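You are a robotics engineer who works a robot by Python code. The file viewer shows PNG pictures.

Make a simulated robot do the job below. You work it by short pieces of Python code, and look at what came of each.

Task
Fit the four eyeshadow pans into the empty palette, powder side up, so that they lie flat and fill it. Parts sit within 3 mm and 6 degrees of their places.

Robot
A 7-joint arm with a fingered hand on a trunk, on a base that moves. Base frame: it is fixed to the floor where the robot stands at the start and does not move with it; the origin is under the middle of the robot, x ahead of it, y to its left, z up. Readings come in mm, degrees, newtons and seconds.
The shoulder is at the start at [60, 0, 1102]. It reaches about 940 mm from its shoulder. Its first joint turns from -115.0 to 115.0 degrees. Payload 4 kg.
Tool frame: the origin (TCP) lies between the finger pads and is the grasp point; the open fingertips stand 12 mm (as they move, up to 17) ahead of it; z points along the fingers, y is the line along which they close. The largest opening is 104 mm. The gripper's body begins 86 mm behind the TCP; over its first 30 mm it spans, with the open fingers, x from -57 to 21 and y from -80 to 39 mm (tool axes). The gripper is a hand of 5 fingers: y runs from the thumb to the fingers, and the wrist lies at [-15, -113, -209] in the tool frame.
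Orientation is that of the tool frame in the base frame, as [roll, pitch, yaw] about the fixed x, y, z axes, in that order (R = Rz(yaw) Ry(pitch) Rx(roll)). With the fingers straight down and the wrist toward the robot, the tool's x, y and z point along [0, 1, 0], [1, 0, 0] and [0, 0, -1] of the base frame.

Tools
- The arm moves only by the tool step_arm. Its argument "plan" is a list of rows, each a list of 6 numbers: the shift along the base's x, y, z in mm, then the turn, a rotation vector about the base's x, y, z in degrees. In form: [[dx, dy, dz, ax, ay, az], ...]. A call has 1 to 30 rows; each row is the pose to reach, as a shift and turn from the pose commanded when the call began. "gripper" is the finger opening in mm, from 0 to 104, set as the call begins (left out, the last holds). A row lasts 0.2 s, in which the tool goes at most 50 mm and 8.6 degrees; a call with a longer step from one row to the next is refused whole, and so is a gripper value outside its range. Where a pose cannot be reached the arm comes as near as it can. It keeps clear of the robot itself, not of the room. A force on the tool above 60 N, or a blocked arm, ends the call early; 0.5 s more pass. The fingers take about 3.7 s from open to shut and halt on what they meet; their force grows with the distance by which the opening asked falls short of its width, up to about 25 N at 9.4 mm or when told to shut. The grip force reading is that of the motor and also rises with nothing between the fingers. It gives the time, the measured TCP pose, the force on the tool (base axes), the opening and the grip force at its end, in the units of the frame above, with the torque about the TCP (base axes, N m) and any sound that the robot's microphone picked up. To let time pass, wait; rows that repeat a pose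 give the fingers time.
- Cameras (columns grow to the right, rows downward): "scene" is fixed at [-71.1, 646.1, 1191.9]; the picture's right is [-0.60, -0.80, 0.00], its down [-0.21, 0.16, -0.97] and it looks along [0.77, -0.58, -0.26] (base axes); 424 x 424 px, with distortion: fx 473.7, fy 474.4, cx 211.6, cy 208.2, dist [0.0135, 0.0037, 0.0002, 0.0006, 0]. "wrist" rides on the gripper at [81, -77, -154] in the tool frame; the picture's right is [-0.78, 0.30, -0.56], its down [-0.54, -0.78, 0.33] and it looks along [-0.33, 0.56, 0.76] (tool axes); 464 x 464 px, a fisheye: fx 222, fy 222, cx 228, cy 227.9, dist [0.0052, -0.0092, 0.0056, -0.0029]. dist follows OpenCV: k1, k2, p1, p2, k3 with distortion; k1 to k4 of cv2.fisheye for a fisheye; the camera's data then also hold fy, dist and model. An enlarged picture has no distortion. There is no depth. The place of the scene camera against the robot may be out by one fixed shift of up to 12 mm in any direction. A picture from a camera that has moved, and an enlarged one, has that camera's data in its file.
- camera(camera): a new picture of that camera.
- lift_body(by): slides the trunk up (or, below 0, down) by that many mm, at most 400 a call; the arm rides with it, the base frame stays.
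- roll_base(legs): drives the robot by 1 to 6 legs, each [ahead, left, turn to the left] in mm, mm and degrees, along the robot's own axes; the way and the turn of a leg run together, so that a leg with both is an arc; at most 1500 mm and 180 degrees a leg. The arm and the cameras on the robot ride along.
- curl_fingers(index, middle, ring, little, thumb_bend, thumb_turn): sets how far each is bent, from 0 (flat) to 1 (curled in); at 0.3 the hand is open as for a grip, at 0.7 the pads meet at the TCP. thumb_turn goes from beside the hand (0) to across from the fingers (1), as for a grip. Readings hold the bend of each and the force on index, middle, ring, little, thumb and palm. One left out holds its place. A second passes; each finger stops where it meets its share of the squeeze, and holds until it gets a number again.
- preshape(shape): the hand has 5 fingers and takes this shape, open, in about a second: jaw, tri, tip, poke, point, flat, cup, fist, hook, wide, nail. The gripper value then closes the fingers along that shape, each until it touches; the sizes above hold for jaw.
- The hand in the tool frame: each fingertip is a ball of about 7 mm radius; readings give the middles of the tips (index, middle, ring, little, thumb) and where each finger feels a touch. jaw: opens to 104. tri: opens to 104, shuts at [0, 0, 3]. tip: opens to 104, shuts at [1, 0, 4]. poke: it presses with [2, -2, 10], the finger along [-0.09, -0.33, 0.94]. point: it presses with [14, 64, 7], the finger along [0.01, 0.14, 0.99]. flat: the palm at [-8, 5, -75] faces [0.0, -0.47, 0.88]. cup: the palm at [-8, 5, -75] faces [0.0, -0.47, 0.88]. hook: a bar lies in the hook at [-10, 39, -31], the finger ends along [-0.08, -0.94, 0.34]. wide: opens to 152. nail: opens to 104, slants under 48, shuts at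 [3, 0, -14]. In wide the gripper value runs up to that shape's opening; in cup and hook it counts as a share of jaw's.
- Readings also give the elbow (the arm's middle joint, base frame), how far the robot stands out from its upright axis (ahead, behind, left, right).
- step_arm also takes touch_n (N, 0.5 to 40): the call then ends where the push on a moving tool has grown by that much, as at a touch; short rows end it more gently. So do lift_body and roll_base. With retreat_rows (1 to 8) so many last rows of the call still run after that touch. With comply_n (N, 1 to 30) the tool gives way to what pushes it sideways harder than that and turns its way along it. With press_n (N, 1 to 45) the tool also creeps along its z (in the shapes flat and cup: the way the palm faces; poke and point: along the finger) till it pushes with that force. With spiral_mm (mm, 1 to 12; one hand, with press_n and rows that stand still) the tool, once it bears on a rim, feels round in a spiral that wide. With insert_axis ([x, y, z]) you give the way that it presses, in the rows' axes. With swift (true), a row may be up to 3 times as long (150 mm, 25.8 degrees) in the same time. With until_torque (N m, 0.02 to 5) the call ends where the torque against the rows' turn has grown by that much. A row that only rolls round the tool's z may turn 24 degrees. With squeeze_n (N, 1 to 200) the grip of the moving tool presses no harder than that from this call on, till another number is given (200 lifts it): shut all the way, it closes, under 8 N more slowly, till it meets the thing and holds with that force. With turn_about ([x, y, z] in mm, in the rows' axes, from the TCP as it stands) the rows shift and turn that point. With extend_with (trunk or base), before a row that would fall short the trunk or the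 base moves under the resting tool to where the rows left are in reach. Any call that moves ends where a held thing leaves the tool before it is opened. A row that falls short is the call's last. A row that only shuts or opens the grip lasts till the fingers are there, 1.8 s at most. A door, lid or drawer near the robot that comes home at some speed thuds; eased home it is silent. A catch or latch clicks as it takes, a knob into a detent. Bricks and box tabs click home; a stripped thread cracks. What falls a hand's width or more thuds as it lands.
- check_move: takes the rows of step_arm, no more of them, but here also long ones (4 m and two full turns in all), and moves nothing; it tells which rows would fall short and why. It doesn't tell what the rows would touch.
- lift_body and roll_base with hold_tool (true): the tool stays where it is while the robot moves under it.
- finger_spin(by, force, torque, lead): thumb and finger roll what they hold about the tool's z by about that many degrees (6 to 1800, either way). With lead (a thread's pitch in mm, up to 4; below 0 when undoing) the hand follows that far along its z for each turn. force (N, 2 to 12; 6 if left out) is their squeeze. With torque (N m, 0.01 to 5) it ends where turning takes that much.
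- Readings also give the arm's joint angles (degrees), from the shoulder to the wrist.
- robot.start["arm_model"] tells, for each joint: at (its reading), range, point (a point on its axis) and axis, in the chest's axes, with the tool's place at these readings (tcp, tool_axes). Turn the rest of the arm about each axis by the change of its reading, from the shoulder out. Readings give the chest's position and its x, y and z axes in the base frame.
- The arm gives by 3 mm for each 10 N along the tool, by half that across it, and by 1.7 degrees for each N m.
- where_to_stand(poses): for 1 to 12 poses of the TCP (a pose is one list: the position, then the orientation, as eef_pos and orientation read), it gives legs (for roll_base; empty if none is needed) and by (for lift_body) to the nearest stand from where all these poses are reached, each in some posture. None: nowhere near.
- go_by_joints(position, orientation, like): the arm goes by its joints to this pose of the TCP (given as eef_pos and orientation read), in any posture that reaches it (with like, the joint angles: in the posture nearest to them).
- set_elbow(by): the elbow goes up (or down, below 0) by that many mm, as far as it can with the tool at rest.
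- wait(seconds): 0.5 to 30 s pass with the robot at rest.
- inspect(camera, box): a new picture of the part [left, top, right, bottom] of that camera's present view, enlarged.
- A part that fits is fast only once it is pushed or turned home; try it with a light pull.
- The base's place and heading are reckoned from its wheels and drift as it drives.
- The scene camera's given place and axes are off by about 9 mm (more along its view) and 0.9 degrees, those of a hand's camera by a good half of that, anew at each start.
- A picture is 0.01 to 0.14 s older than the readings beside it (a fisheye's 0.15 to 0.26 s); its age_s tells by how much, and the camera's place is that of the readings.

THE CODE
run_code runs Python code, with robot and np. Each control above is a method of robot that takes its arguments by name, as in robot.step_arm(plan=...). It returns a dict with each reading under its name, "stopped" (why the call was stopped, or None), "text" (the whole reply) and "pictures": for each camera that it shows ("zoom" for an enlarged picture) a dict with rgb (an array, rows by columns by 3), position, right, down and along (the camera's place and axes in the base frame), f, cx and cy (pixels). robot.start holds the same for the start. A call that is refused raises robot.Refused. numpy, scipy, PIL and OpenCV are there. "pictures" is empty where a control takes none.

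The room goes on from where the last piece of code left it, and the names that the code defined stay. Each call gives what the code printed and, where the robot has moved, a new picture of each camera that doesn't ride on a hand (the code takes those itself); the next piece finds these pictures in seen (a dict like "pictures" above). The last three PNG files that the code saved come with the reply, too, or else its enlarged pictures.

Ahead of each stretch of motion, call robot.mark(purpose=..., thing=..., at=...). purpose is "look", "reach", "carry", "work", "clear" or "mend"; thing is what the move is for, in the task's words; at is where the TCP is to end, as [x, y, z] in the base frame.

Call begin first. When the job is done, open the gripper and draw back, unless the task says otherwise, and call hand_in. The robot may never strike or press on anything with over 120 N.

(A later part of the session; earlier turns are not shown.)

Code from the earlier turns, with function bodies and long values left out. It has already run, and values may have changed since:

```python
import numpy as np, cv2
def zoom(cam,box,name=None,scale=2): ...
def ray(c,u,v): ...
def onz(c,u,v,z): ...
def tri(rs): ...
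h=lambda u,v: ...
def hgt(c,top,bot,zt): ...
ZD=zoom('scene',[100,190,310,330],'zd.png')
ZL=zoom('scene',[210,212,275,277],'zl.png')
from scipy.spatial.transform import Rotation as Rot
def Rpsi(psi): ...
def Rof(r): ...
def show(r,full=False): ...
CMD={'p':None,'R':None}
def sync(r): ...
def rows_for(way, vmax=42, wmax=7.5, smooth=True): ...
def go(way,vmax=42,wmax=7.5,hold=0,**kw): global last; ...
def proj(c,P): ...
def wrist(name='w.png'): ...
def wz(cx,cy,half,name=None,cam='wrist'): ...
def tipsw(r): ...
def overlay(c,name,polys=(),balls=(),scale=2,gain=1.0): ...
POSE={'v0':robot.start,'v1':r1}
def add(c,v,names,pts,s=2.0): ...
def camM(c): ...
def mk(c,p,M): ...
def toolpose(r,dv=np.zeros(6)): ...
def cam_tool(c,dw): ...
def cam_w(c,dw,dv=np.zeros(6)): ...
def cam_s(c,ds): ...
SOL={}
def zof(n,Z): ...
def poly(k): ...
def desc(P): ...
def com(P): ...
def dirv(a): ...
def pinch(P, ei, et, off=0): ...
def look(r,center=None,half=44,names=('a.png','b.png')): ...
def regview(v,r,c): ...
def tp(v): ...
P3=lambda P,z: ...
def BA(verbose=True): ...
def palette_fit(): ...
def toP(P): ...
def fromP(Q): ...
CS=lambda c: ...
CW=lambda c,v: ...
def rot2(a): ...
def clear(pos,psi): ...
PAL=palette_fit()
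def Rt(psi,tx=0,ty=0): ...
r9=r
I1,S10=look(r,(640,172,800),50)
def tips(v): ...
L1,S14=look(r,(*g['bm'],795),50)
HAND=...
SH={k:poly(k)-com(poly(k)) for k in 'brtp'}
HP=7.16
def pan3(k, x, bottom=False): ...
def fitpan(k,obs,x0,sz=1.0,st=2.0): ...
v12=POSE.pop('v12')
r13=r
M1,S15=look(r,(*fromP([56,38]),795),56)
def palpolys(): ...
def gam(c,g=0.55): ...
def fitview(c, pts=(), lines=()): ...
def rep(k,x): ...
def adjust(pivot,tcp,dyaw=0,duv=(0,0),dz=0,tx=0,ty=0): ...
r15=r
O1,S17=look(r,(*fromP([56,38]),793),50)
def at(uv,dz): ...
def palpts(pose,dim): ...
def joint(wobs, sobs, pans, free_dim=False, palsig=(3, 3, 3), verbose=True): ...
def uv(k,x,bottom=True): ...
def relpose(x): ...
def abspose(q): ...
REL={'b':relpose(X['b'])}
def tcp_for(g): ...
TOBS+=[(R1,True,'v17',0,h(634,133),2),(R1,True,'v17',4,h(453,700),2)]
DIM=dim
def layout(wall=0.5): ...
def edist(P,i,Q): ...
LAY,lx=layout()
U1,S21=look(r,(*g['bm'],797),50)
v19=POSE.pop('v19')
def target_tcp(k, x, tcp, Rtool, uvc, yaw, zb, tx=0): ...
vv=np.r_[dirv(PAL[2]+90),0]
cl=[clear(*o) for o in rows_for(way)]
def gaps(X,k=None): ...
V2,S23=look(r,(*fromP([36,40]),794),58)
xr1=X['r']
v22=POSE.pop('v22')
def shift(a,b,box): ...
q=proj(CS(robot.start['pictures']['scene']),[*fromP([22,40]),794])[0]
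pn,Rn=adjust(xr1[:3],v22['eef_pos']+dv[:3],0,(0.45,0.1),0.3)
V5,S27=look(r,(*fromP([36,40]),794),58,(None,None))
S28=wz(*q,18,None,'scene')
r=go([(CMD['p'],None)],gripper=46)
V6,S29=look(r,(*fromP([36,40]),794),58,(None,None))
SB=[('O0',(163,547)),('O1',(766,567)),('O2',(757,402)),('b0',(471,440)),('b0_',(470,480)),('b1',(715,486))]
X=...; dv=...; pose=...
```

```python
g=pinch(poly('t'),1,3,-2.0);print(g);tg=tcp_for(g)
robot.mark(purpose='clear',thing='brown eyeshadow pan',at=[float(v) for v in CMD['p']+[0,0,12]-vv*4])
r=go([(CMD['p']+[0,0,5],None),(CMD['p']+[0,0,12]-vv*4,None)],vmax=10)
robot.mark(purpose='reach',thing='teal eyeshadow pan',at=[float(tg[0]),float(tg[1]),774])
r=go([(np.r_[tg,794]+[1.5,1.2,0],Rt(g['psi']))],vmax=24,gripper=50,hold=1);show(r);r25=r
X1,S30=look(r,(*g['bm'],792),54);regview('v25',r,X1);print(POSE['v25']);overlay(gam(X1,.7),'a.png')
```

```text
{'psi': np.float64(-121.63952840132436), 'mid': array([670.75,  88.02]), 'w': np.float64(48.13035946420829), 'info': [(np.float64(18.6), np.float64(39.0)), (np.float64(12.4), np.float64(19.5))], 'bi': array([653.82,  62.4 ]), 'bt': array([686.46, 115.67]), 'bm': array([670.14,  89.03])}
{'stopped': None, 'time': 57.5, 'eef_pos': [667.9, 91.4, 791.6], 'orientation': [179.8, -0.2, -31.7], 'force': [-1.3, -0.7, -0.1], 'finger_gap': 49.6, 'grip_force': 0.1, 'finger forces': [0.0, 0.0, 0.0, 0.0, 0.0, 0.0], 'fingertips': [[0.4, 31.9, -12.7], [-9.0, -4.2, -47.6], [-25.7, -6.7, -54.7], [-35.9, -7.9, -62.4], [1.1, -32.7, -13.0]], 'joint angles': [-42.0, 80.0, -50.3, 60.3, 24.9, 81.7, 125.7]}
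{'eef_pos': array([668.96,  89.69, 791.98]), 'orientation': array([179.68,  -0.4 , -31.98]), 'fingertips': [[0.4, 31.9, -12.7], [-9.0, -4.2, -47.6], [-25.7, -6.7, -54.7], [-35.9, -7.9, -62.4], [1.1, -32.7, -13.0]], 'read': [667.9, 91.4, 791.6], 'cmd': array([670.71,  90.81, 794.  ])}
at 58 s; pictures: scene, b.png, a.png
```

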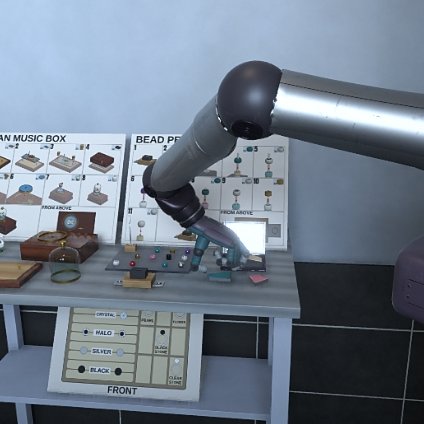

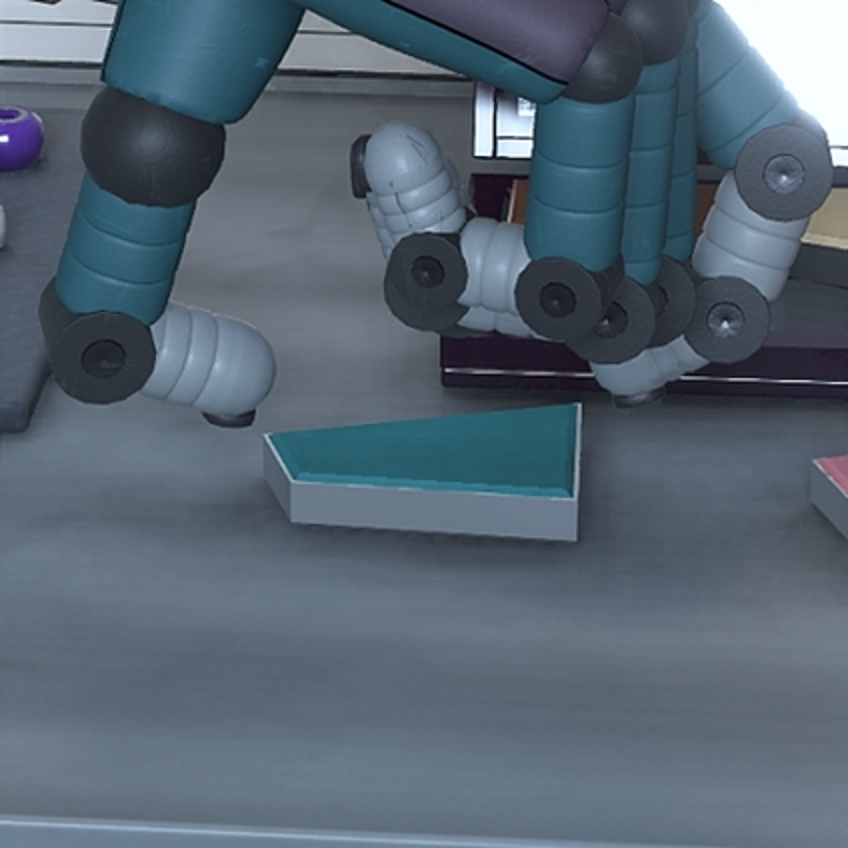

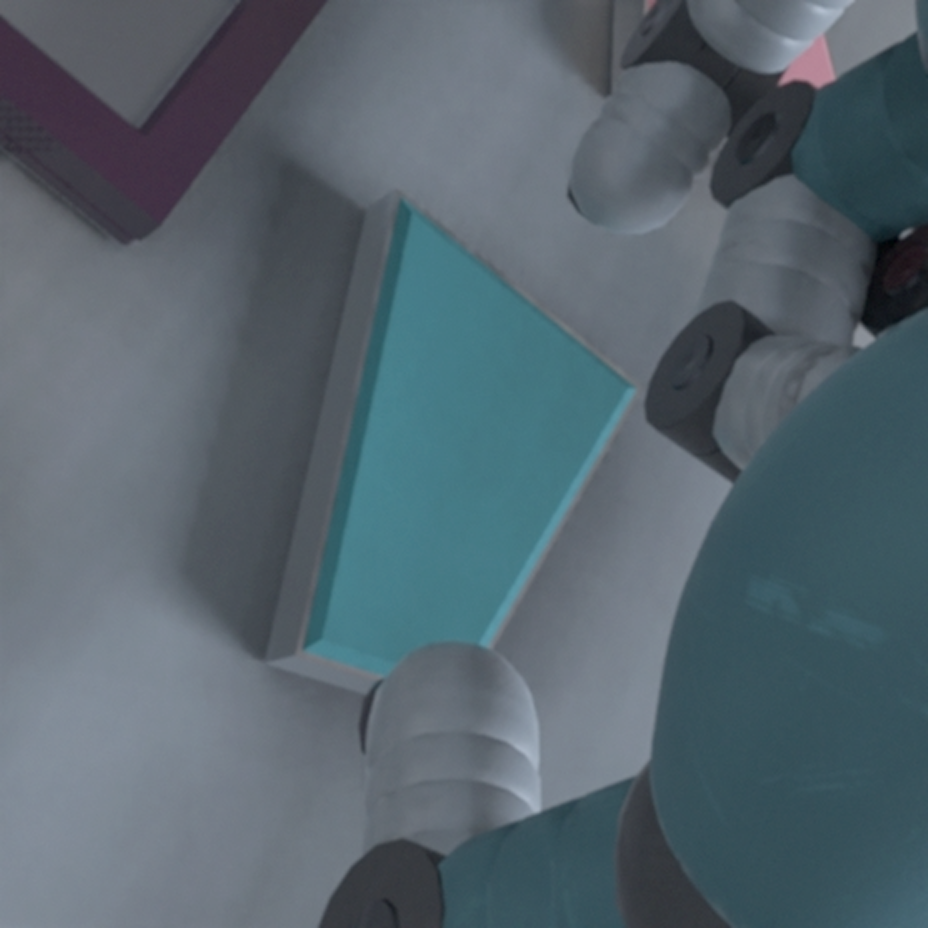

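```python
add(X1,'v25','t1 t2 t3 t3_ t2_',[(641,386),(399,188),(299,652),(265,662),(366,212)])
add(S30,None,'t0 t1 t2 t3 t0_ t1_',[(292,482),(578,498),(581,403),(263,434),(292,522),(577,541)])
TOBS+=[(X1,True,'v25',0,h(632,173),2),(X1,True,'v25',4,h(453,728),2),(S30,False,'v25',4,h(229,365),2)]
BA();desc(poly('t'));SH['t']=poly('t')-com(poly('t'))
g=pinch(poly('t'),1,3,-2.0);T=tips('v25');print(g,T,g['bm']-T.mean(0)[:2],tp('v25')[0])
```

```text
dw [-0.93 -2.17 -4.23 -0.21  0.14  0.27] +- [0.6  0.79 0.78 0.13 0.1  0.19] 
ds [ 4.28 12.01 -0.15  0.32  0.19  0.32] 
Z [780.76   7.14   9.53   4.39] +- [0.46 0.08 0.27 0.39]
{'v0': [1.84, 3.85, -0.04, -0.07, 0.0, -0.13], 'v1': [0.48, 1.33, -0.99, 0.06, -0.03, -0.14], 'v2': [-1.86, 0.59, 0.98, -0.05, 0.0, 0.24], 'v3': [-0.54, 0.29, -0.1, -0.01, -0.0, 0.04], 'v4': [-0.65, -0.71, 0.66, -0.02, -0.0, -0.11], 'v5': [-0.08, 0.32, -0.9, 0.1, -0.02, 0.03], 'v6': [0.59, -1.71, 0.53, -0.01, -0.0, -0.02], 'v9': [-0.22, 0.05, 0.05, -0.0, 0.0, 0.01], 'v17': [0.37, 0.84, -0.16, -0.03, -0.02, 0.23], 'v25': [1.52, -3.28, -0.08, -0.06, 0.02, -0.1]} {('v0', 0): [-0.0, 0.0, -0.1], ('v0', 1): [0.1, -0.0, 0.4], ('v0', 4): [0.0, 0.0, -0.2], ('v1', 0): [0.2, 0.7, -0.6], ('v1', 4): [-0.7, -0.7, -0.3], ('v17', 0): [0.0, -0.2, 0.0], ('v17', 4): [0.1, 0.3, 0.1], ('v2', 0): [0.0, -2.2, 0.4], ('v2', 4): [-0.0, 2.0, 0.2], ('v25', 0): [-0.1, 0.6, -0.1], ('v25', 4): [-0.3, -0.4, -0.2], ('v3', 0): [0.0, -0.5, 0.1], ('v3', 4): [-0.1, 0.4, -0.1], ('v5', 0): [0.9, -6.2, 0.3], ('v5', 4): [-0.3, 5.0, -0.3], ('v9', 0): [0.0, 0.2, 0.1], ('v9', 4): [0.2, -1.0, 0.4]}
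rms 0.6736590132125683 [(None, 'i3', [-0.1, -2.3]), ('v1', 'i4', [1.2, 2.0]), ('v1', 'i4f', [-3.2, -1.0]), ('v4', 'b1', [0.8, 2.0]), ('v5', 't1', [2.6, 0.3]), ('v5', 't1_', [-1.8, -2.0]), ('v17', 'r1_', [0.2, -2.5]), ('v25', 't2_', [1.3, -2.0])] tips [ 0.34  0.98 -0.96 -0.06 -0.06  0.21  0.19 -0.98  0.09  0.44  0.17 -0.01
 -2.04 -0.95  1.47 -0.48 -1.41  0.79 -1.32  0.56  1.31 -1.65  0.32 -0.13
 -0.6  -0.04 -0.36  0.14  0.15 -0.18  0.41  0.85 -0.78 -0.48  2.68 -0.4
 -0.86  0.29  0.12  0.05  0.6   0.08 -0.32 -0.1   0.02 -0.01  0.17  0.07
 -0.2  -0.03 -1.07  0.43  1.53 -0.76]
[[676.6, 112.0], [643.8, 80.1], [673.6, 55.4], [694.3, 104.5]] 
  L [45.75 38.73 53.22 19.26] dir [-135.81  -39.53   67.14  157.08] int [112.88  83.73  73.32  90.07]
{'psi': np.float64(-121.22885224094674), 'mid': array([670.51,  88.77]), 'w': np.float64(47.95755838644586), 'info': [(np.float64(18.6), np.float64(38.7)), (np.float64(12.3), np.float64(19.3))], 'bi': array([653.81,  63.1 ]), 'bt': array([685.98, 116.46]), 'bm': array([669.89,  89.78])} [[653.48  58.83 804.9 ]
 [688.67 114.15 804.84]] [-1.18  3.29] [670.47  86.42 791.9 ]
at 58 s; pictures: none, as the robot has not moved
```

```python
X2,S31=look(r,(*g['bm'],792),54,(None,None));print(X2['position'],X1['position'],X2['cx']-X1['cx'],X2['cy']-X1['cy'],S31['cx']-S30['cx'],S31['cy']-S30['cy'])
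print(shift(X1,X2,(340,160,480,300)),shift(X1,X2,(370,680,540,850)),shift(S30,S31,(40,300,250,400)),shift(S30,S31,(500,440,600,560)))
overlay(gam(cam_w(X2,SOL['dw']),.7),'a.png',[P3(poly('t'),SOL['Z'][0]+HP)])
p,M=toolpose(POSE['v25']);T0=np.array([p+M@np.array(r25['fingertips'][i]) for i in(0,4)])
overlay(CS(S31),'b.png',[P3(poly('t'),SOL['Z'][0]+HP)],[(T0[0],6.8),(T0[1],7.9)])
```

```text
[778.  113.4 946.1] [778.  113.4 946.1] -4.700000000000017 -4.100000000000001 0.0 0.0
[-9.09 -7.93] [-9.11 -9.2 ] [ 0.01 -0.02] [-0.01 -0.01]
at 58 s; pictures: a.png, b.png
```

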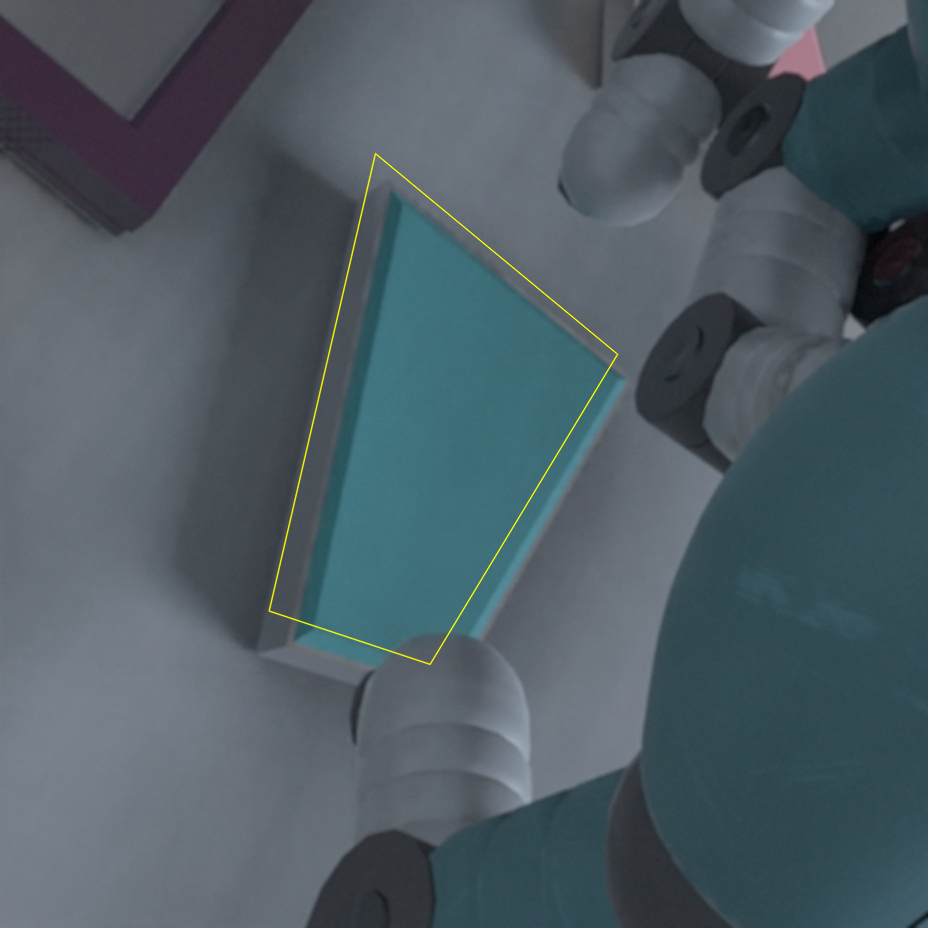

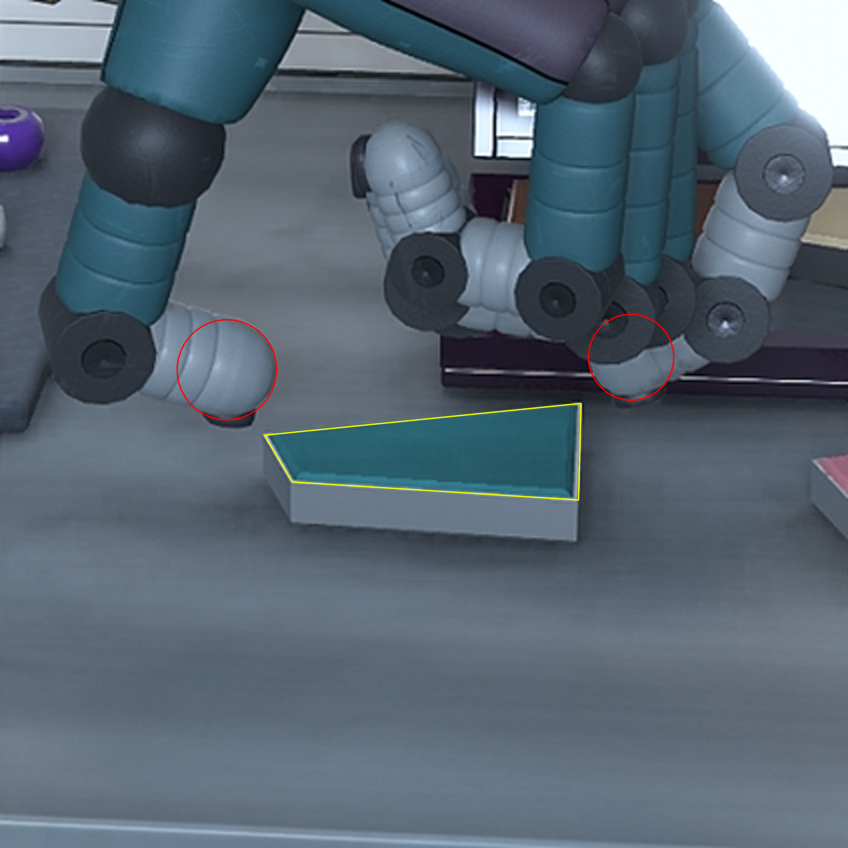

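```python
d=np.array([-0.8,2.0]);Rg=Rt(g['psi']+0.2,0.3)
r=go([(CMD['p']+[*d,-5],Rg),(CMD['p']+[*d,-13],Rg)],vmax=6,hold=1);show(r);r26=r
X3,S32=look(r,(*g['bm'],789),54);regview('v26',r,X3);v26=POSE.pop('v26');print(v26);overlay(gam(X3,.7),'a.png')
```

```text
{'stopped': None, 'time': 58.7, 'eef_pos': [669.7, 95.2, 779.6], 'orientation': [-179.7, -0.3, -31.2], 'force': [0.9, -0.5, -1.1], 'finger_gap': 49.6, 'grip_force': 0.1, 'finger forces': [0.0, 0.1, 0.0, 0.1, 0.0, 0.1], 'fingertips': [[0.4, 31.9, -12.7], [-9.0, -4.2, -47.6], [-25.7, -6.7, -54.7], [-35.9, -7.9, -62.4], [1.1, -32.7, -13.0]], 'joint angles': [-41.8, 81.2, -49.6, 59.5, 25.3, 80.6, 126.1]}
{'eef_pos': array([670.21,  93.17, 777.93]), 'orientation': array([-179.85,   -0.26,  -31.51]), 'fingertips': [[0.4, 31.9, -12.7], [-9.0, -4.2, -47.6], [-25.7, -6.7, -54.7], [-35.9, -7.9, -62.4], [1.1, -32.7, -13.0]], 'read': [669.7, 95.2, 779.6], 'cmd': array([669.91,  92.81, 781.  ])}
at 59 s; pictures: scene, b.png, a.png
```

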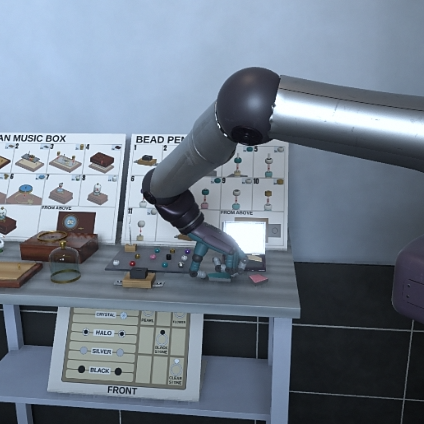

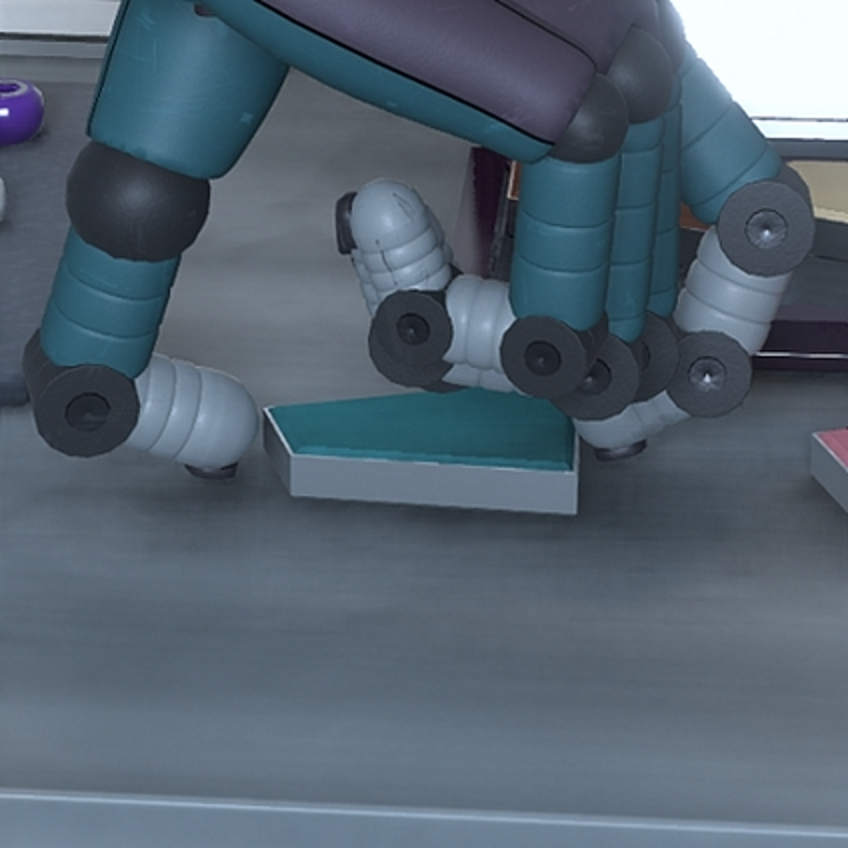

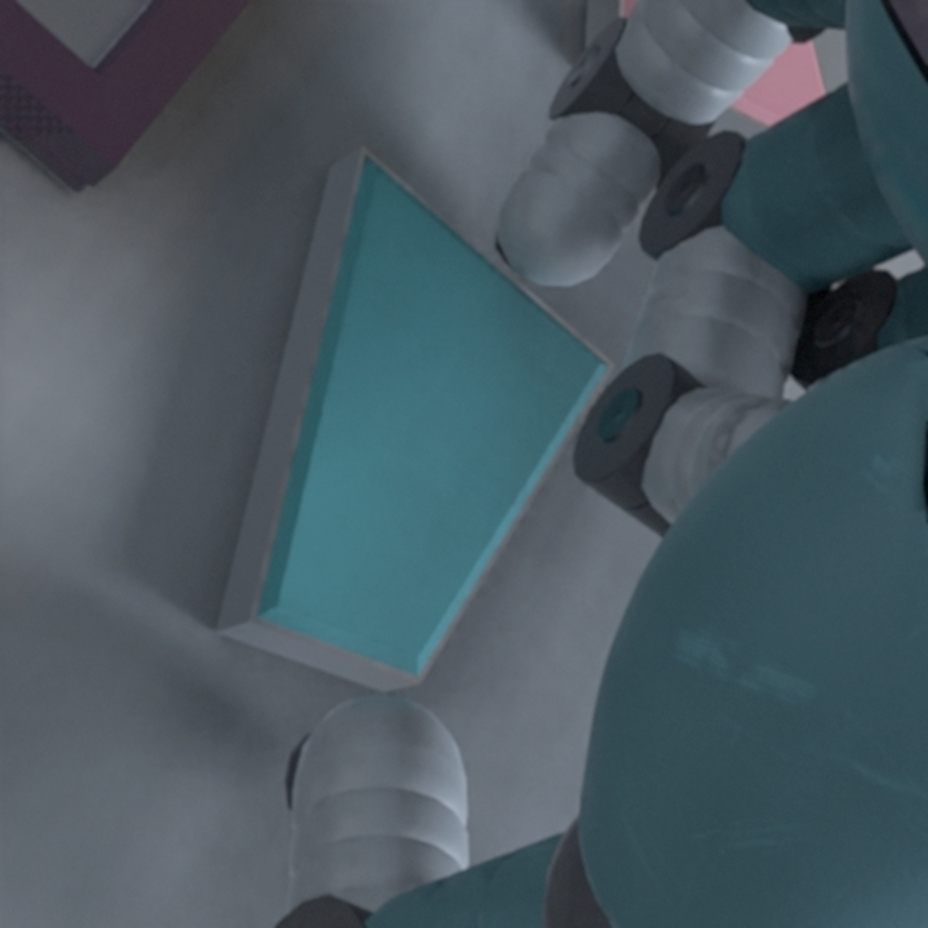

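```python
Pt=P3(poly('t'),SOL['Z'][0]+HP);Pb=P3(poly('t'),SOL['Z'][0])
C,dv=fitview(X3,[(Pt[0],(421,683)),(Pt[1],(614,363)),(Pt[2],(363,146)),(Pt[3],(252,619)),(Pb[3],(218,631)),(Pb[0],(383,693))])
p,M=toolpose(v26,dv);T=np.array([p+M@np.array(r26['fingertips'][i]) for i in(0,4)]);d=g['bm']-T.mean(0)[:2];print(p,T,d,d@dirv(g['psi']),d@dirv(g['psi']+90))
print(proj(CS(S32),T)*2+.5,proj(C,T)*2+.5)
```

```text
dv [-1.93 -0.29  1.22 -0.03  0.01  0.04] res [-0.  -0.5  0.6 -0.   0.4 -0.4  0.3  1.1 -0.3  0.6 -0.4 -1.2]
[668.28  92.89 779.15] [[651.9   65.48 791.79]
 [686.22 120.21 792.23]] [ 0.83 -3.07] 2.1932310486926574 2.301991792170677
[[617.35 411.28]
 [213.77 422.66]] [[557.56 228.5 ]
 [373.45 780.44]]
at 59 s; pictures: none, as the robot has not moved
```

```python
d=1.9*dirv(g['psi'])+1.8*dirv(g['psi']+90)
r=go([(CMD['p']+[*d,-1],None),(CMD['p']+[*d,-3],None)],vmax=3);show(r)
r=go([(CMD['p'],None)],hold=4,press_n=3,gripper=47);show(r);print(r.get('touch'))
X4,S33=look(r,(*g['bm'],789),54);overlay(gam(X4,.7),'a.png')
```

```text
{'stopped': None, 'time': 59.5, 'eef_pos': [669.4, 90.2, 774.3], 'orientation': [-179.7, -0.3, -31.2], 'force': [-0.3, 0.1, 0.3], 'finger_gap': 49.6, 'grip_force': 0.1, 'finger forces': [0.0, 0.0, 0.0, 0.0, 0.1, 0.1], 'fingertips': [[0.4, 31.9, -12.7], [-9.0, -4.2, -47.6], [-25.7, -6.7, -54.7], [-35.9, -7.9, -62.4], [1.1, -32.7, -13.0]], 'joint angles': [-41.6, 81.4, -49.5, 59.8, 25.4, 80.1, 126.0]}
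{'stopped': None, 'time': 60.7, 'eef_pos': [669.5, 90.5, 774.0], 'orientation': [-179.7, -0.4, -31.2], 'force': [0.9, -0.5, 4.1], 'finger_gap': 49.3, 'grip_force': 2.1, 'finger forces': [2.2, 0.0, 0.0, 0.0, 2.0, 0.0], 'fingertips': [[1.3, 29.6, -13.1], [-8.5, -4.6, -50.5], [-25.6, -7.0, -58.8], [-36.2, -8.0, -65.0], [1.9, -30.7, -13.5]], 'joint angles': [-41.6, 81.6, -49.5, 59.6, 25.3, 80.1, 126.1]}
[[4.1, 27.3, -5.5], None, None, None, [-1.9, -26.1, -5.8]]
at 61 s; pictures: scene, b.png, a.png
```

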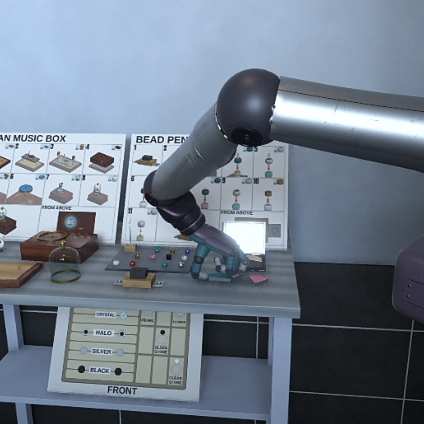

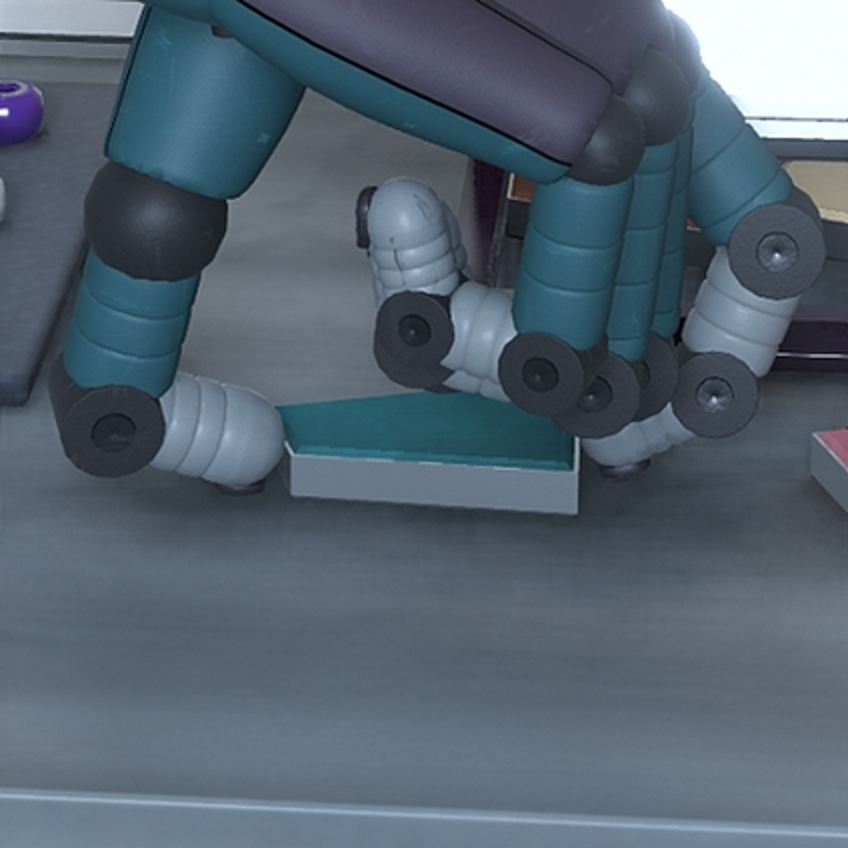

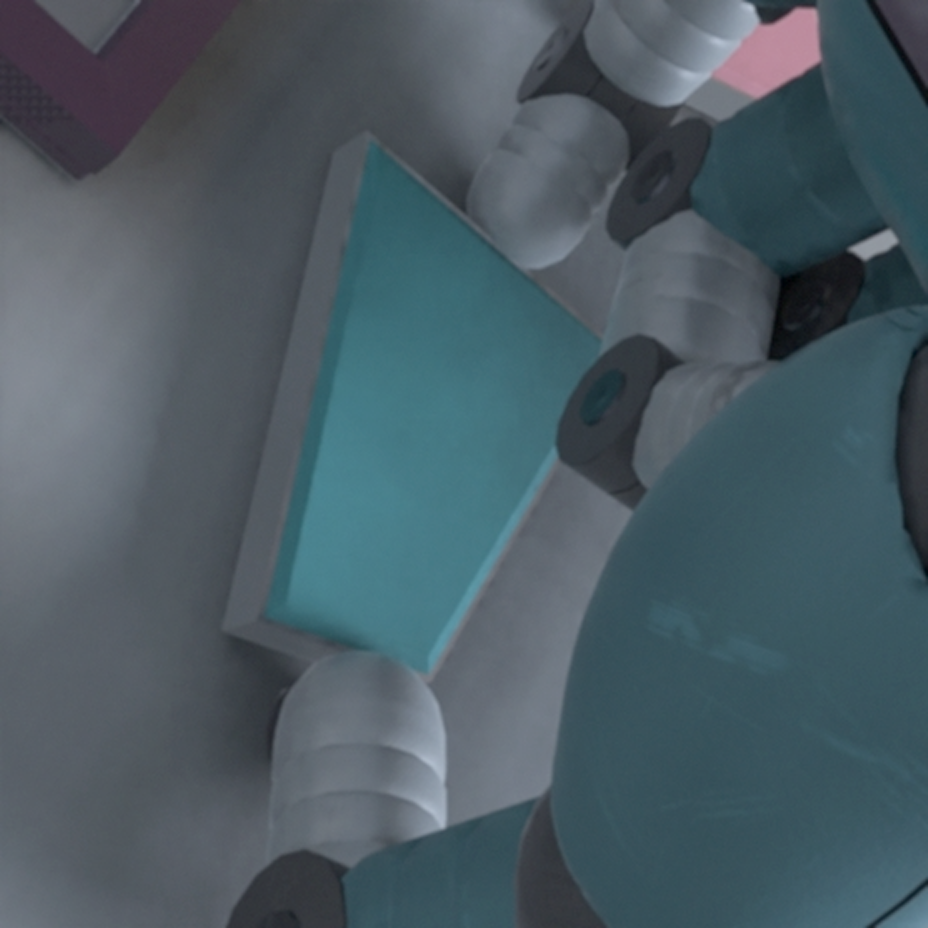

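```python
r=go([(CMD['p'],None)],hold=3,press_n=3,gripper=0,squeeze_n=5);show(r);print(r.get('touch'))
CMD['p'][2]-=2.0
V24=([(V6,[('O3',(153,763)),('C4',(227,716)),('C3',(342,173)),('C4-C0',(552,828)),('O3-O0',(284,806)),('O3-O0',(530,889)),('O2',(330,8)),('O1-O2',(558,138)),('b2',(475,126)),('b3',(354,173)),('b4',(331,309)),('b0',(473,423)),('r0',(556,498)),('r1',(332,315)),('r2',(250,705)),('r3',(427,760))])],
 [(S29,SB+[('r3',(228,436)),('r3_',(228,474)),('r0',(439,470)),('r0_',(439,509))])])
dv,pose,dim,X=joint(*V24,{'b':(abspose(REL['b']),None,.05),'r':(abspose(REL['r']),None,.05)});PAL[:3]=pose
for k in X: REL[k]=relpose(X[k])
LAY,lx=layout()
robot.mark(purpose='carry',thing='teal eyeshadow pan',at=[*map(float,fromP(lx[6:8])),783])
r=go([(CMD['p']+[0,0,12],None)],vmax=6);show(r);print(r.get('touch'));r27=r
Y1,S34=look(r,(*g['bm'],797),54);regview('v27',r,Y1);v27=POSE.pop('v27');print(v27);overlay(gam(Y1,.7),'a.png')
```

```text
{'stopped': None, 'time': 61.9, 'eef_pos': [669.7, 90.8, 773.6], 'orientation': [-179.8, -0.4, -31.2], 'force': [0.6, 1.2, 2.8], 'finger_gap': 43.2, 'grip_force': 5.5, 'finger forces': [9.0, 0.0, 0.0, 0.1, 6.7, 0.0], 'fingertips': [[0.7, 29.8, -14.1], [-8.8, -2.1, -57.0], [-25.6, -5.4, -64.9], [-37.3, -7.1, -69.2], [1.5, -28.3, -14.7]], 'joint angles': [-41.5, 81.7, -49.4, 59.5, 25.4, 80.0, 126.1]}
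[[3.0, 24.8, -12.1], None, None, None, [3.0, -23.3, -12.4]]
dv [-0.65 -0.44  0.4  -0.01 -0.06 -0.05] pal [ 705.66   49.3  -131.77] dim [84.89 60.76 16.29  0.83  7.52  9.99  4.76] rms 0.73 [('C4-C0', 1.8), ('r3', 2.5)]
gap 1.0834252824957233 [ 0.22 -0.19 -0.2   0.09  0.06  0.05 -0.   -0.02 -0.03 -0.03 -0.01  0.04
  0.02  0.02 -0.    0.04  0.02 -0.04  0.08 -0.05 -0.01 -0.11  0.01 -0.01
  0.03  0.06]
{'stopped': None, 'time': 62.9, 'eef_pos': [669.2, 91.2, 784.1], 'orientation': [-179.7, -0.3, -31.2], 'force': [-0.2, -0.7, -1.0], 'finger_gap': 43.3, 'grip_force': 5.1, 'finger forces': [5.4, 0.1, 0.1, 0.0, 5.2, 0.0], 'fingertips': [[0.7, 29.8, -14.1], [-8.8, -2.1, -57.0], [-25.6, -5.4, -64.9], [-37.3, -7.1, -69.2], [1.5, -28.3, -14.7]], 'joint angles': [-41.9, 80.4, -49.7, 60.4, 25.0, 80.5, 125.7]}
[[2.2, 24.6, -14.3], None, None, None, [2.9, -23.2, -13.9]]
{'eef_pos': array([669.85,  90.22, 784.48]), 'orientation': array([-179.94,   -0.25,  -31.48]), 'fingertips': [[0.7, 29.8, -14.1], [-8.8, -2.1, -57.0], [-25.6, -5.4, -64.9], [-37.3, -7.1, -69.2], [1.5, -28.3, -14.7]], 'read': [669.2, 91.2, 784.1], 'cmd': array([670.46,  90.25, 788.  ])}
at 63 s; pictures: scene, b.png, a.png
```

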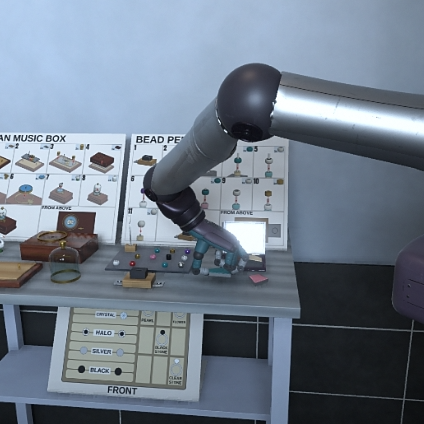

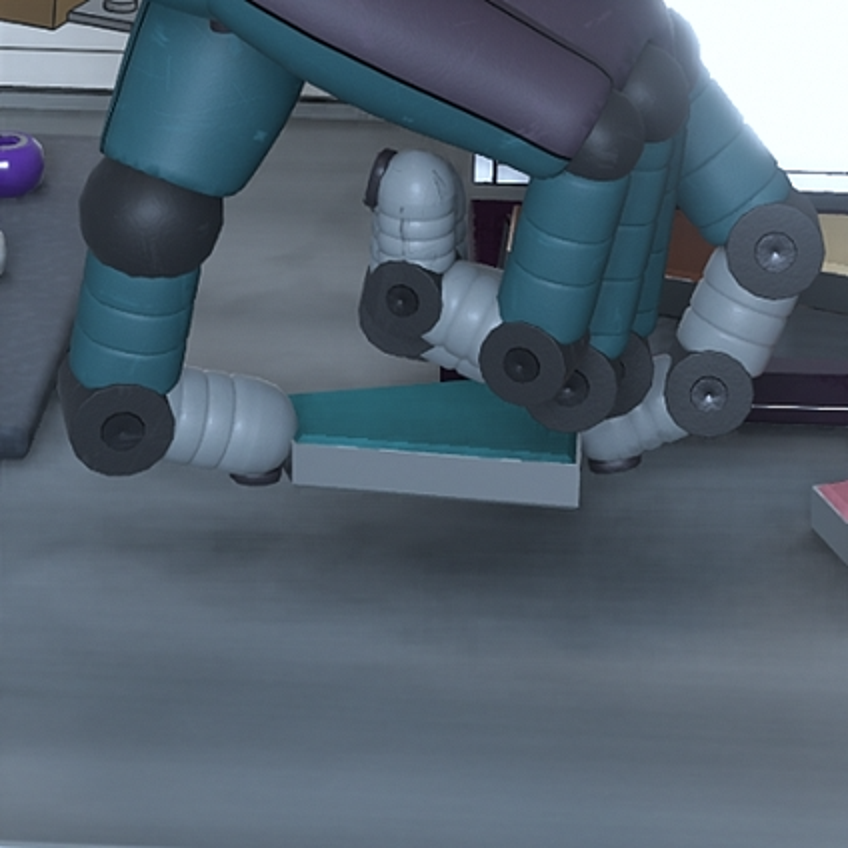

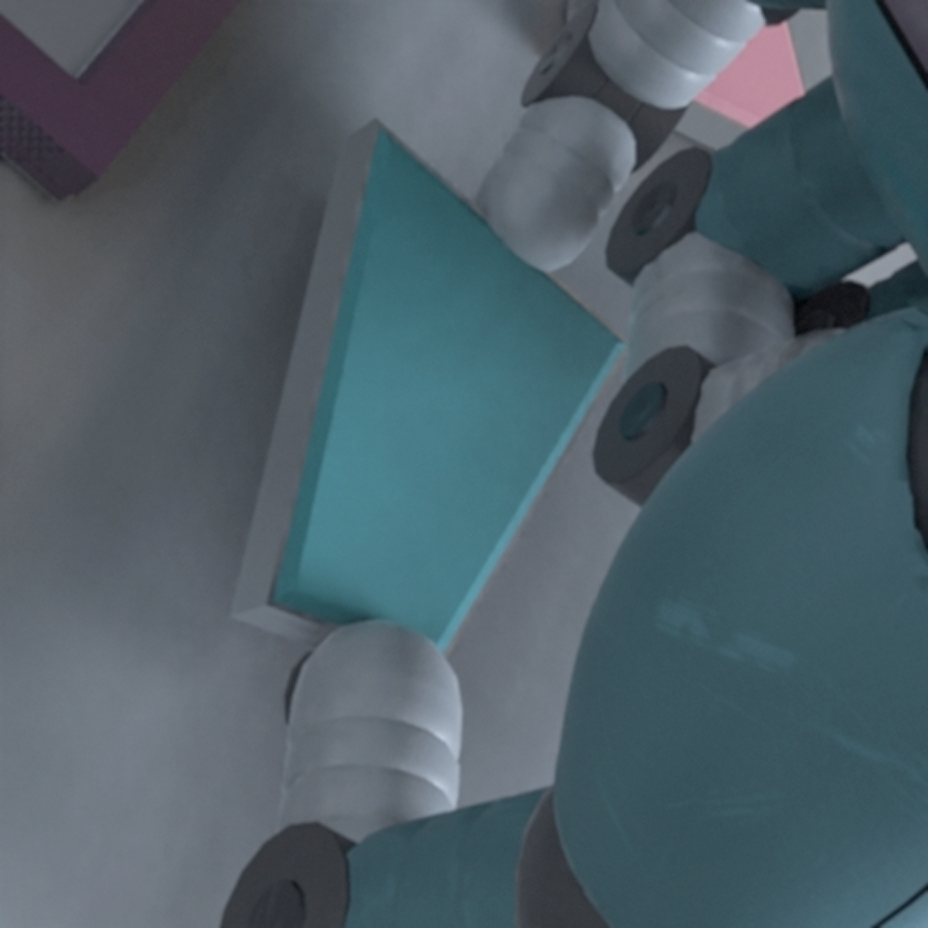

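```python
xt=fitpan('t',[(cam_w(Y1,SOL['dw']),'1 2 3 2_ 3_',[(629,344),(377,118),(268,604),(343,143),(231,615)]),(CS(S34),'0 0_ 1 1_',[(293,444),(293,484),(579,464),(579,507)])],[*com(poly('t')),v27['eef_pos'][2]+6.6,0,0,0])
pt,Rn=target_tcp('t',xt,v27['eef_pos'],CMD['R'],lx[6:8],lx[8],798.0,3);pt=pt+[0.8,0.3,1.0]
print(pt,Rn.as_euler('xyz',degrees=True))
vv=np.r_[dirv(PAL[2]+90),0];rz=lambda a:Rot.from_euler('z',a,degrees=True)
way=[(CMD['p']+[-3,-2,14],rz(10)*CMD['R']),(np.r_[fromP([45,-15]),803],rz(-40)*Rn),(pt-vv*5+[0,0,6],rz(-8)*Rn),(pt,Rn)]
o=rows_for(way,22,7.5);cl=[clear(*q) for q in o];print(len(o),min(cl),clear(pt-[0,0,10],Rn));assert min(cl)[0]>5
print(robot.check_move(plan=[[float(v) for v in (*(p-CMD['p']),*(R*CMD['R'].inv()).as_rotvec(degrees=True))] for p,R in o])['text'])
```

```text
fit [671.92  84.61 790.88  -0.29   0.12  -0.49] res [ 0.1 -0.9  0.2  0.8  0.4 -0.5 -0.4 -0.2  0.2 -0.5 -0.6  0.1 -0.7  0.9
 -0.3  0.1 -0.7 -0.4 -0.2  0.1 -0.2]
[678.96  -9.49 792.81] [-177.05    0.36  130.4 ]
23 (np.float64(3.0), 10) (np.float64(-0.5), 10)
Traceback (most recent call last):
  File "code64", line 6, in <module>
    o=rows_for(way,22,7.5);cl=[clear(*q) for q in o];print(len(o),min(cl),clear(pt-[0,0,10],Rn));assert min(cl)[0]>5
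                                                                                                        ^^^^^^^^^^^^
AssertionError
at 63 s; pictures: none, as the robot has not moved
```

```python
def toolray(c,q,r):
    o,d=ray(CS(c),*h(*q));p,M=toolpose(r);return M.T@(o-p),M.T@d
print('PIP cap',tri([toolray(S34,(519,363),v27),toolray(S14,(758,283),v12),toolray(S15,(485,314),r13),toolray(S21,(160,322),v19)]))
print('DIP cap',tri([toolray(S34,(402,299),v27),toolray(S14,(638,269),v12),toolray(S15,(391,253),r13)]))
print('MCP',tri([toolray(S34,(607,133),v27),toolray(S15,(556,104),r13),toolray(S21,(209,100),v19)]))
print('PIP cap open',tri([toolray(S30,(556,298),r25),toolray(S10,(770,176),r9),toolray(S17,(478,340),r15)]))
print('mid PIP',tri([toolray(S34,(608,366),v27),toolray(S15,(628,345),r13),toolray(S21,(412,407),v19)]),'ring PIP',tri([toolray(S34,(570,387),v27),toolray(S15,(558,346),r13),toolray(S21,(276,385),v19)]))
# lid's top left inner corner
p,e=tri([ray(cam_w(V6,SOL['dw'],dv),*h(230,381)),ray(CS(ZL),*h(178,119))]);print(toP(p),p[2],e)
```

```text
PIP cap (array([-50.14,   9.66, -45.71]), [np.float64(1.0655187624396874), np.float64(1.0450271149247063), np.float64(0.8632706540405389), np.float64(1.3480129244207482)])
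DIP cap (array([-40.95,  -7.56, -52.47]), [np.float64(0.5791298279588463), np.float64(0.3474315071229864), np.float64(0.5754135833427663)])
MCP (array([-50.12,  21.35, -82.49]), [np.float64(0.7211657364040573), np.float64(0.9575316156847945), np.float64(0.26286920428448896)])
PIP cap open (array([-53.54,  12.93, -47.42]), [np.float64(1.1937264248418475), np.float64(0.30803081966418794), np.float64(1.0531665012766116)])
mid PIP (array([-19.58,  27.7 , -31.8 ]), [np.float64(1.2804367064676394), np.float64(1.6997959485604563), np.float64(0.7293025103616448)]) ring PIP (array([-36.84,  19.17, -36.07]), [np.float64(1.1012893498115415), np.float64(1.3487795796752462), np.float64(0.3997583246038875)])
[ -7.18 100.  ] 862.3477815344019 [np.float64(0.11990139507763423), np.float64(0.11990139507748399)]
at 63 s; pictures: none, as the robot has not moved
```

```python
HAND[10]=((-45,15,-47),11);HAND[11]=((-30,22,-36),11);HAND[9]=((-44,20,-86),15)
cl=[clear(*q) for q in o];print(len(o),min(cl),clear(pt-[0,0,10],Rn));assert min(cl)[0]>5
ck=robot.check_move(plan=[[float(v) for v in (*(p-CMD['p']),*(R*CMD['R'].inv()).as_rotvec(degrees=True))] for p,R in o])['text'];print(ck);assert ck.startswith('every')
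r=go(way,vmax=22,wmax=7.5,hold=2,squeeze_n=3.5);show(r);r28=r
Y2,S35=look(r,(*fromP([48,24]),794),60);regview('v28',r,Y2);v28=POSE.pop('v28');print(v28);overlay(gam(Y2,.65),'a.png');overlay(gam(S35,.7),'b.png')
```

```text
23 (np.float64(11.9), 10) (np.float64(8.4), 10)
every row is in reach
fingertips at the last pose, as now bent (base frame): [[700.0, 11.0, 801.0], [684.0, -15.0, 846.0], [693.0, -29.0, 853.0], [700.0, -38.0, 858.0], [655.0, -25.0, 805.0]]
{'stopped': None, 'time': 68.8, 'eef_pos': [677.7, -7.0, 788.5], 'orientation': [-177.0, 0.1, 130.5], 'force': [-0.4, -0.3, -0.3], 'finger_gap': 43.3, 'grip_force': 3.5, 'finger forces': [4.1, 0.0, 0.1, 0.0, 4.0, 0.1], 'fingertips': [[0.7, 29.8, -14.1], [-9.1, -2.1, -54.7], [-25.1, -4.9, -63.5], [-35.6, -5.9, -67.4], [1.3, -29.1, -14.5]], 'joint angles': [49.3, 74.4, 56.6, 94.2, -67.1, 22.9, -10.6]}
{'eef_pos': array([676.78,  -7.7 , 789.1 ]), 'orientation': array([-177.04,   -0.02,  130.1 ]), 'fingertips': [[0.7, 29.8, -14.1], [-9.1, -2.1, -54.7], [-25.1, -4.9, -63.5], [-35.6, -5.9, -67.4], [1.3, -29.1, -14.5]], 'read': [677.7, -7.0, 788.5], 'cmd': array([678.96,  -9.49, 792.81])}
at 69 s; pictures: scene, a.png, b.png
```

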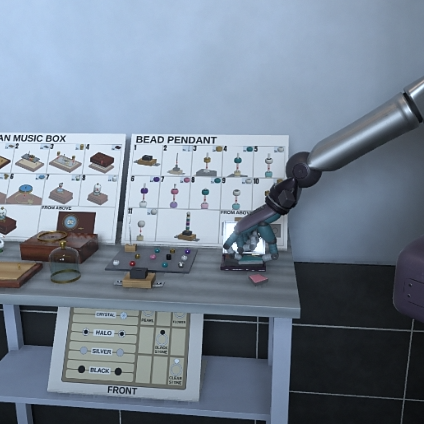

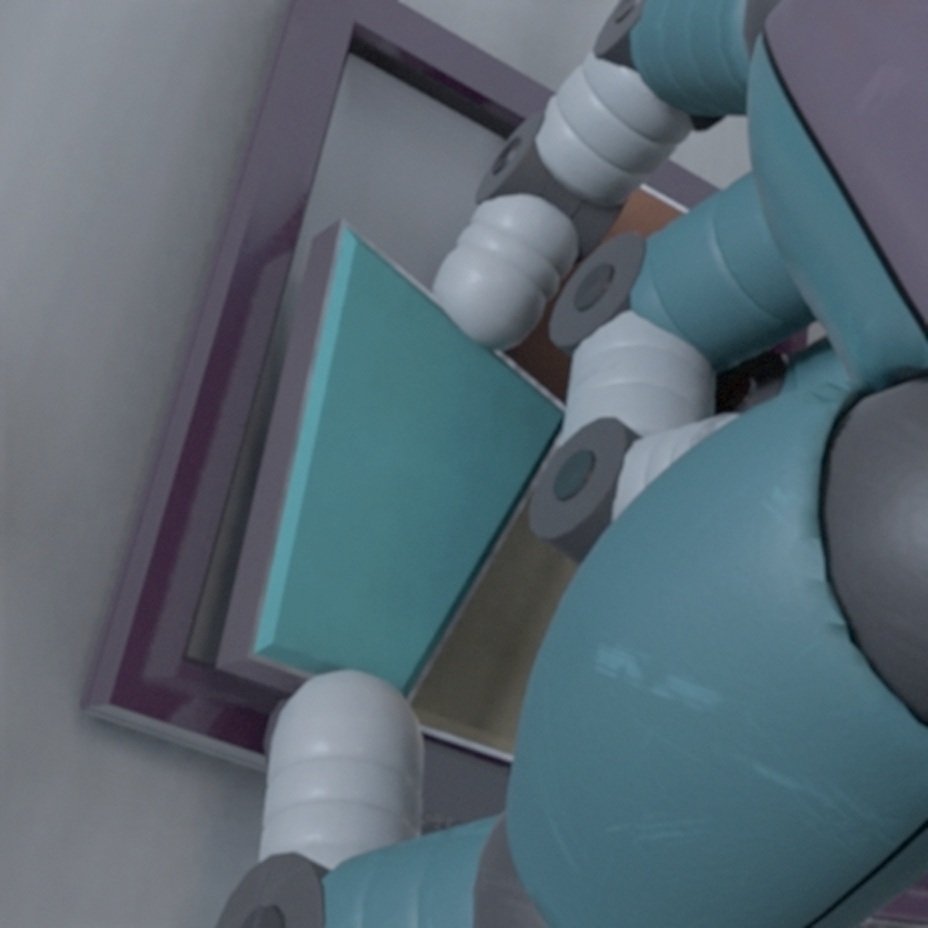

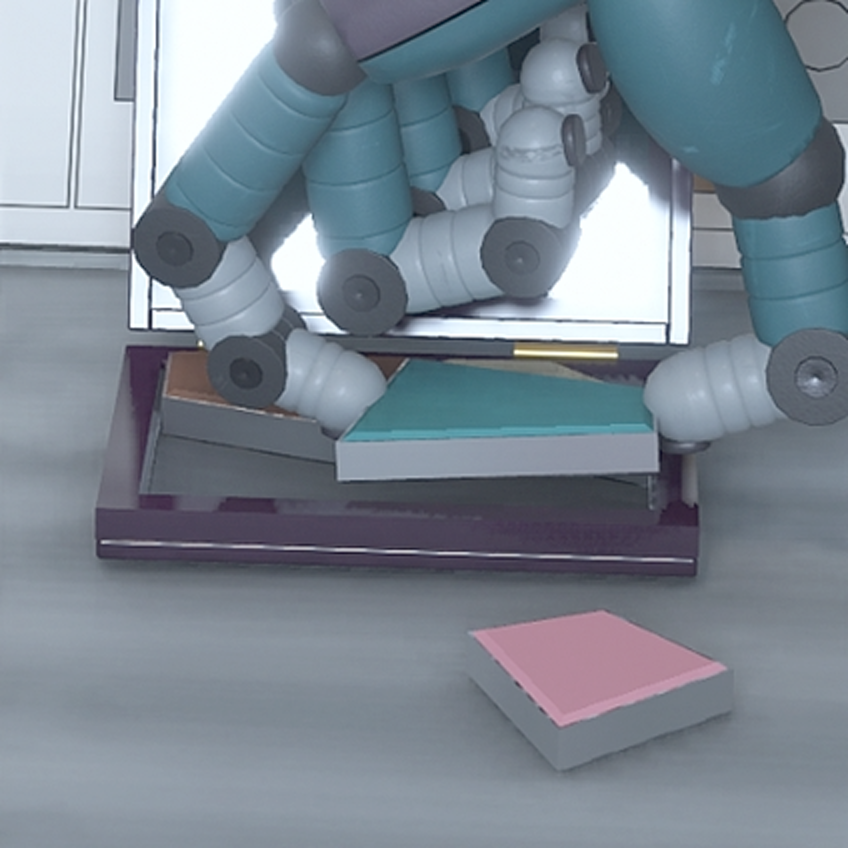

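```python
TH=[('t2',(343,218)),('t3',(248,657)),('t2_',(315,237)),('t3_',(214,668)),('t1-t2',(565,408)),('t0-t1',(409,698))]
x0=abspose(lx[6:9]);x0[2]=795.5
dv,pose,dim,X=joint([(Y2,TH+[('C0',(354,21)),('C1',(184,658)),('O1',(107,703)),('O0-O1',(295,0)),('O3-O0',(397,0)),('O3-O0',(555,93)),('O3-O0',(722,190)),('O1-O2',(264,755)),('F4-F0',(351,54)),('F4-F0',(505,139))])],
 [(S35,[('O0',(96,507)),('O1',(699,527)),('O3',(126,346)),('t2',(336,440)),('t2_',(337,481)),('t3',(658,432)),('t3_',(659,472))])],
 {'t':(x0,2,4)},palsig=(.3,.3,.3))
PAL[:3]=pose;gaps(X);PP=palpts(pose,DIM)
overlay(gam(cam_w(Y2,SOL['dw'],dv)),'a.png',[PP['C'],PP['O'],pan3('t',X['t'])]+[pan3(k,abspose(REL[k])) for k in REL]);print(X['t'],v28['eef_pos']+dv[:3])
```

```text
dv [ 0.82 -2.59 -1.04 -0.02  0.05 -0.2 ] pal [ 705.69   49.73 -131.67] dim [84.89 60.76 16.29  0.82  7.52  9.99  4.76] rms 1.35 [('C1', -1.9), ('O0-O1', -6.8), ('t2_', 1.7)]
  t wall front [0.44 0.75]
  t wall right [-1.41 -1.32]
  b t [1.29 0.43]
  r b [0.84 0.87]
t err uv [1.9  0.08] yaw 0.27 bottom over rim [5.61 3.33 2.82 5.65] [[86.2, 20.0], [44.0, 37.6], [33.2, 0.4], [86.3, 0.8]]
[ 677.11   -4.69  794.96 -198.49   -2.21    2.1 ] [677.6  -10.29 788.06]
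at 69 s; pictures: a.png
```

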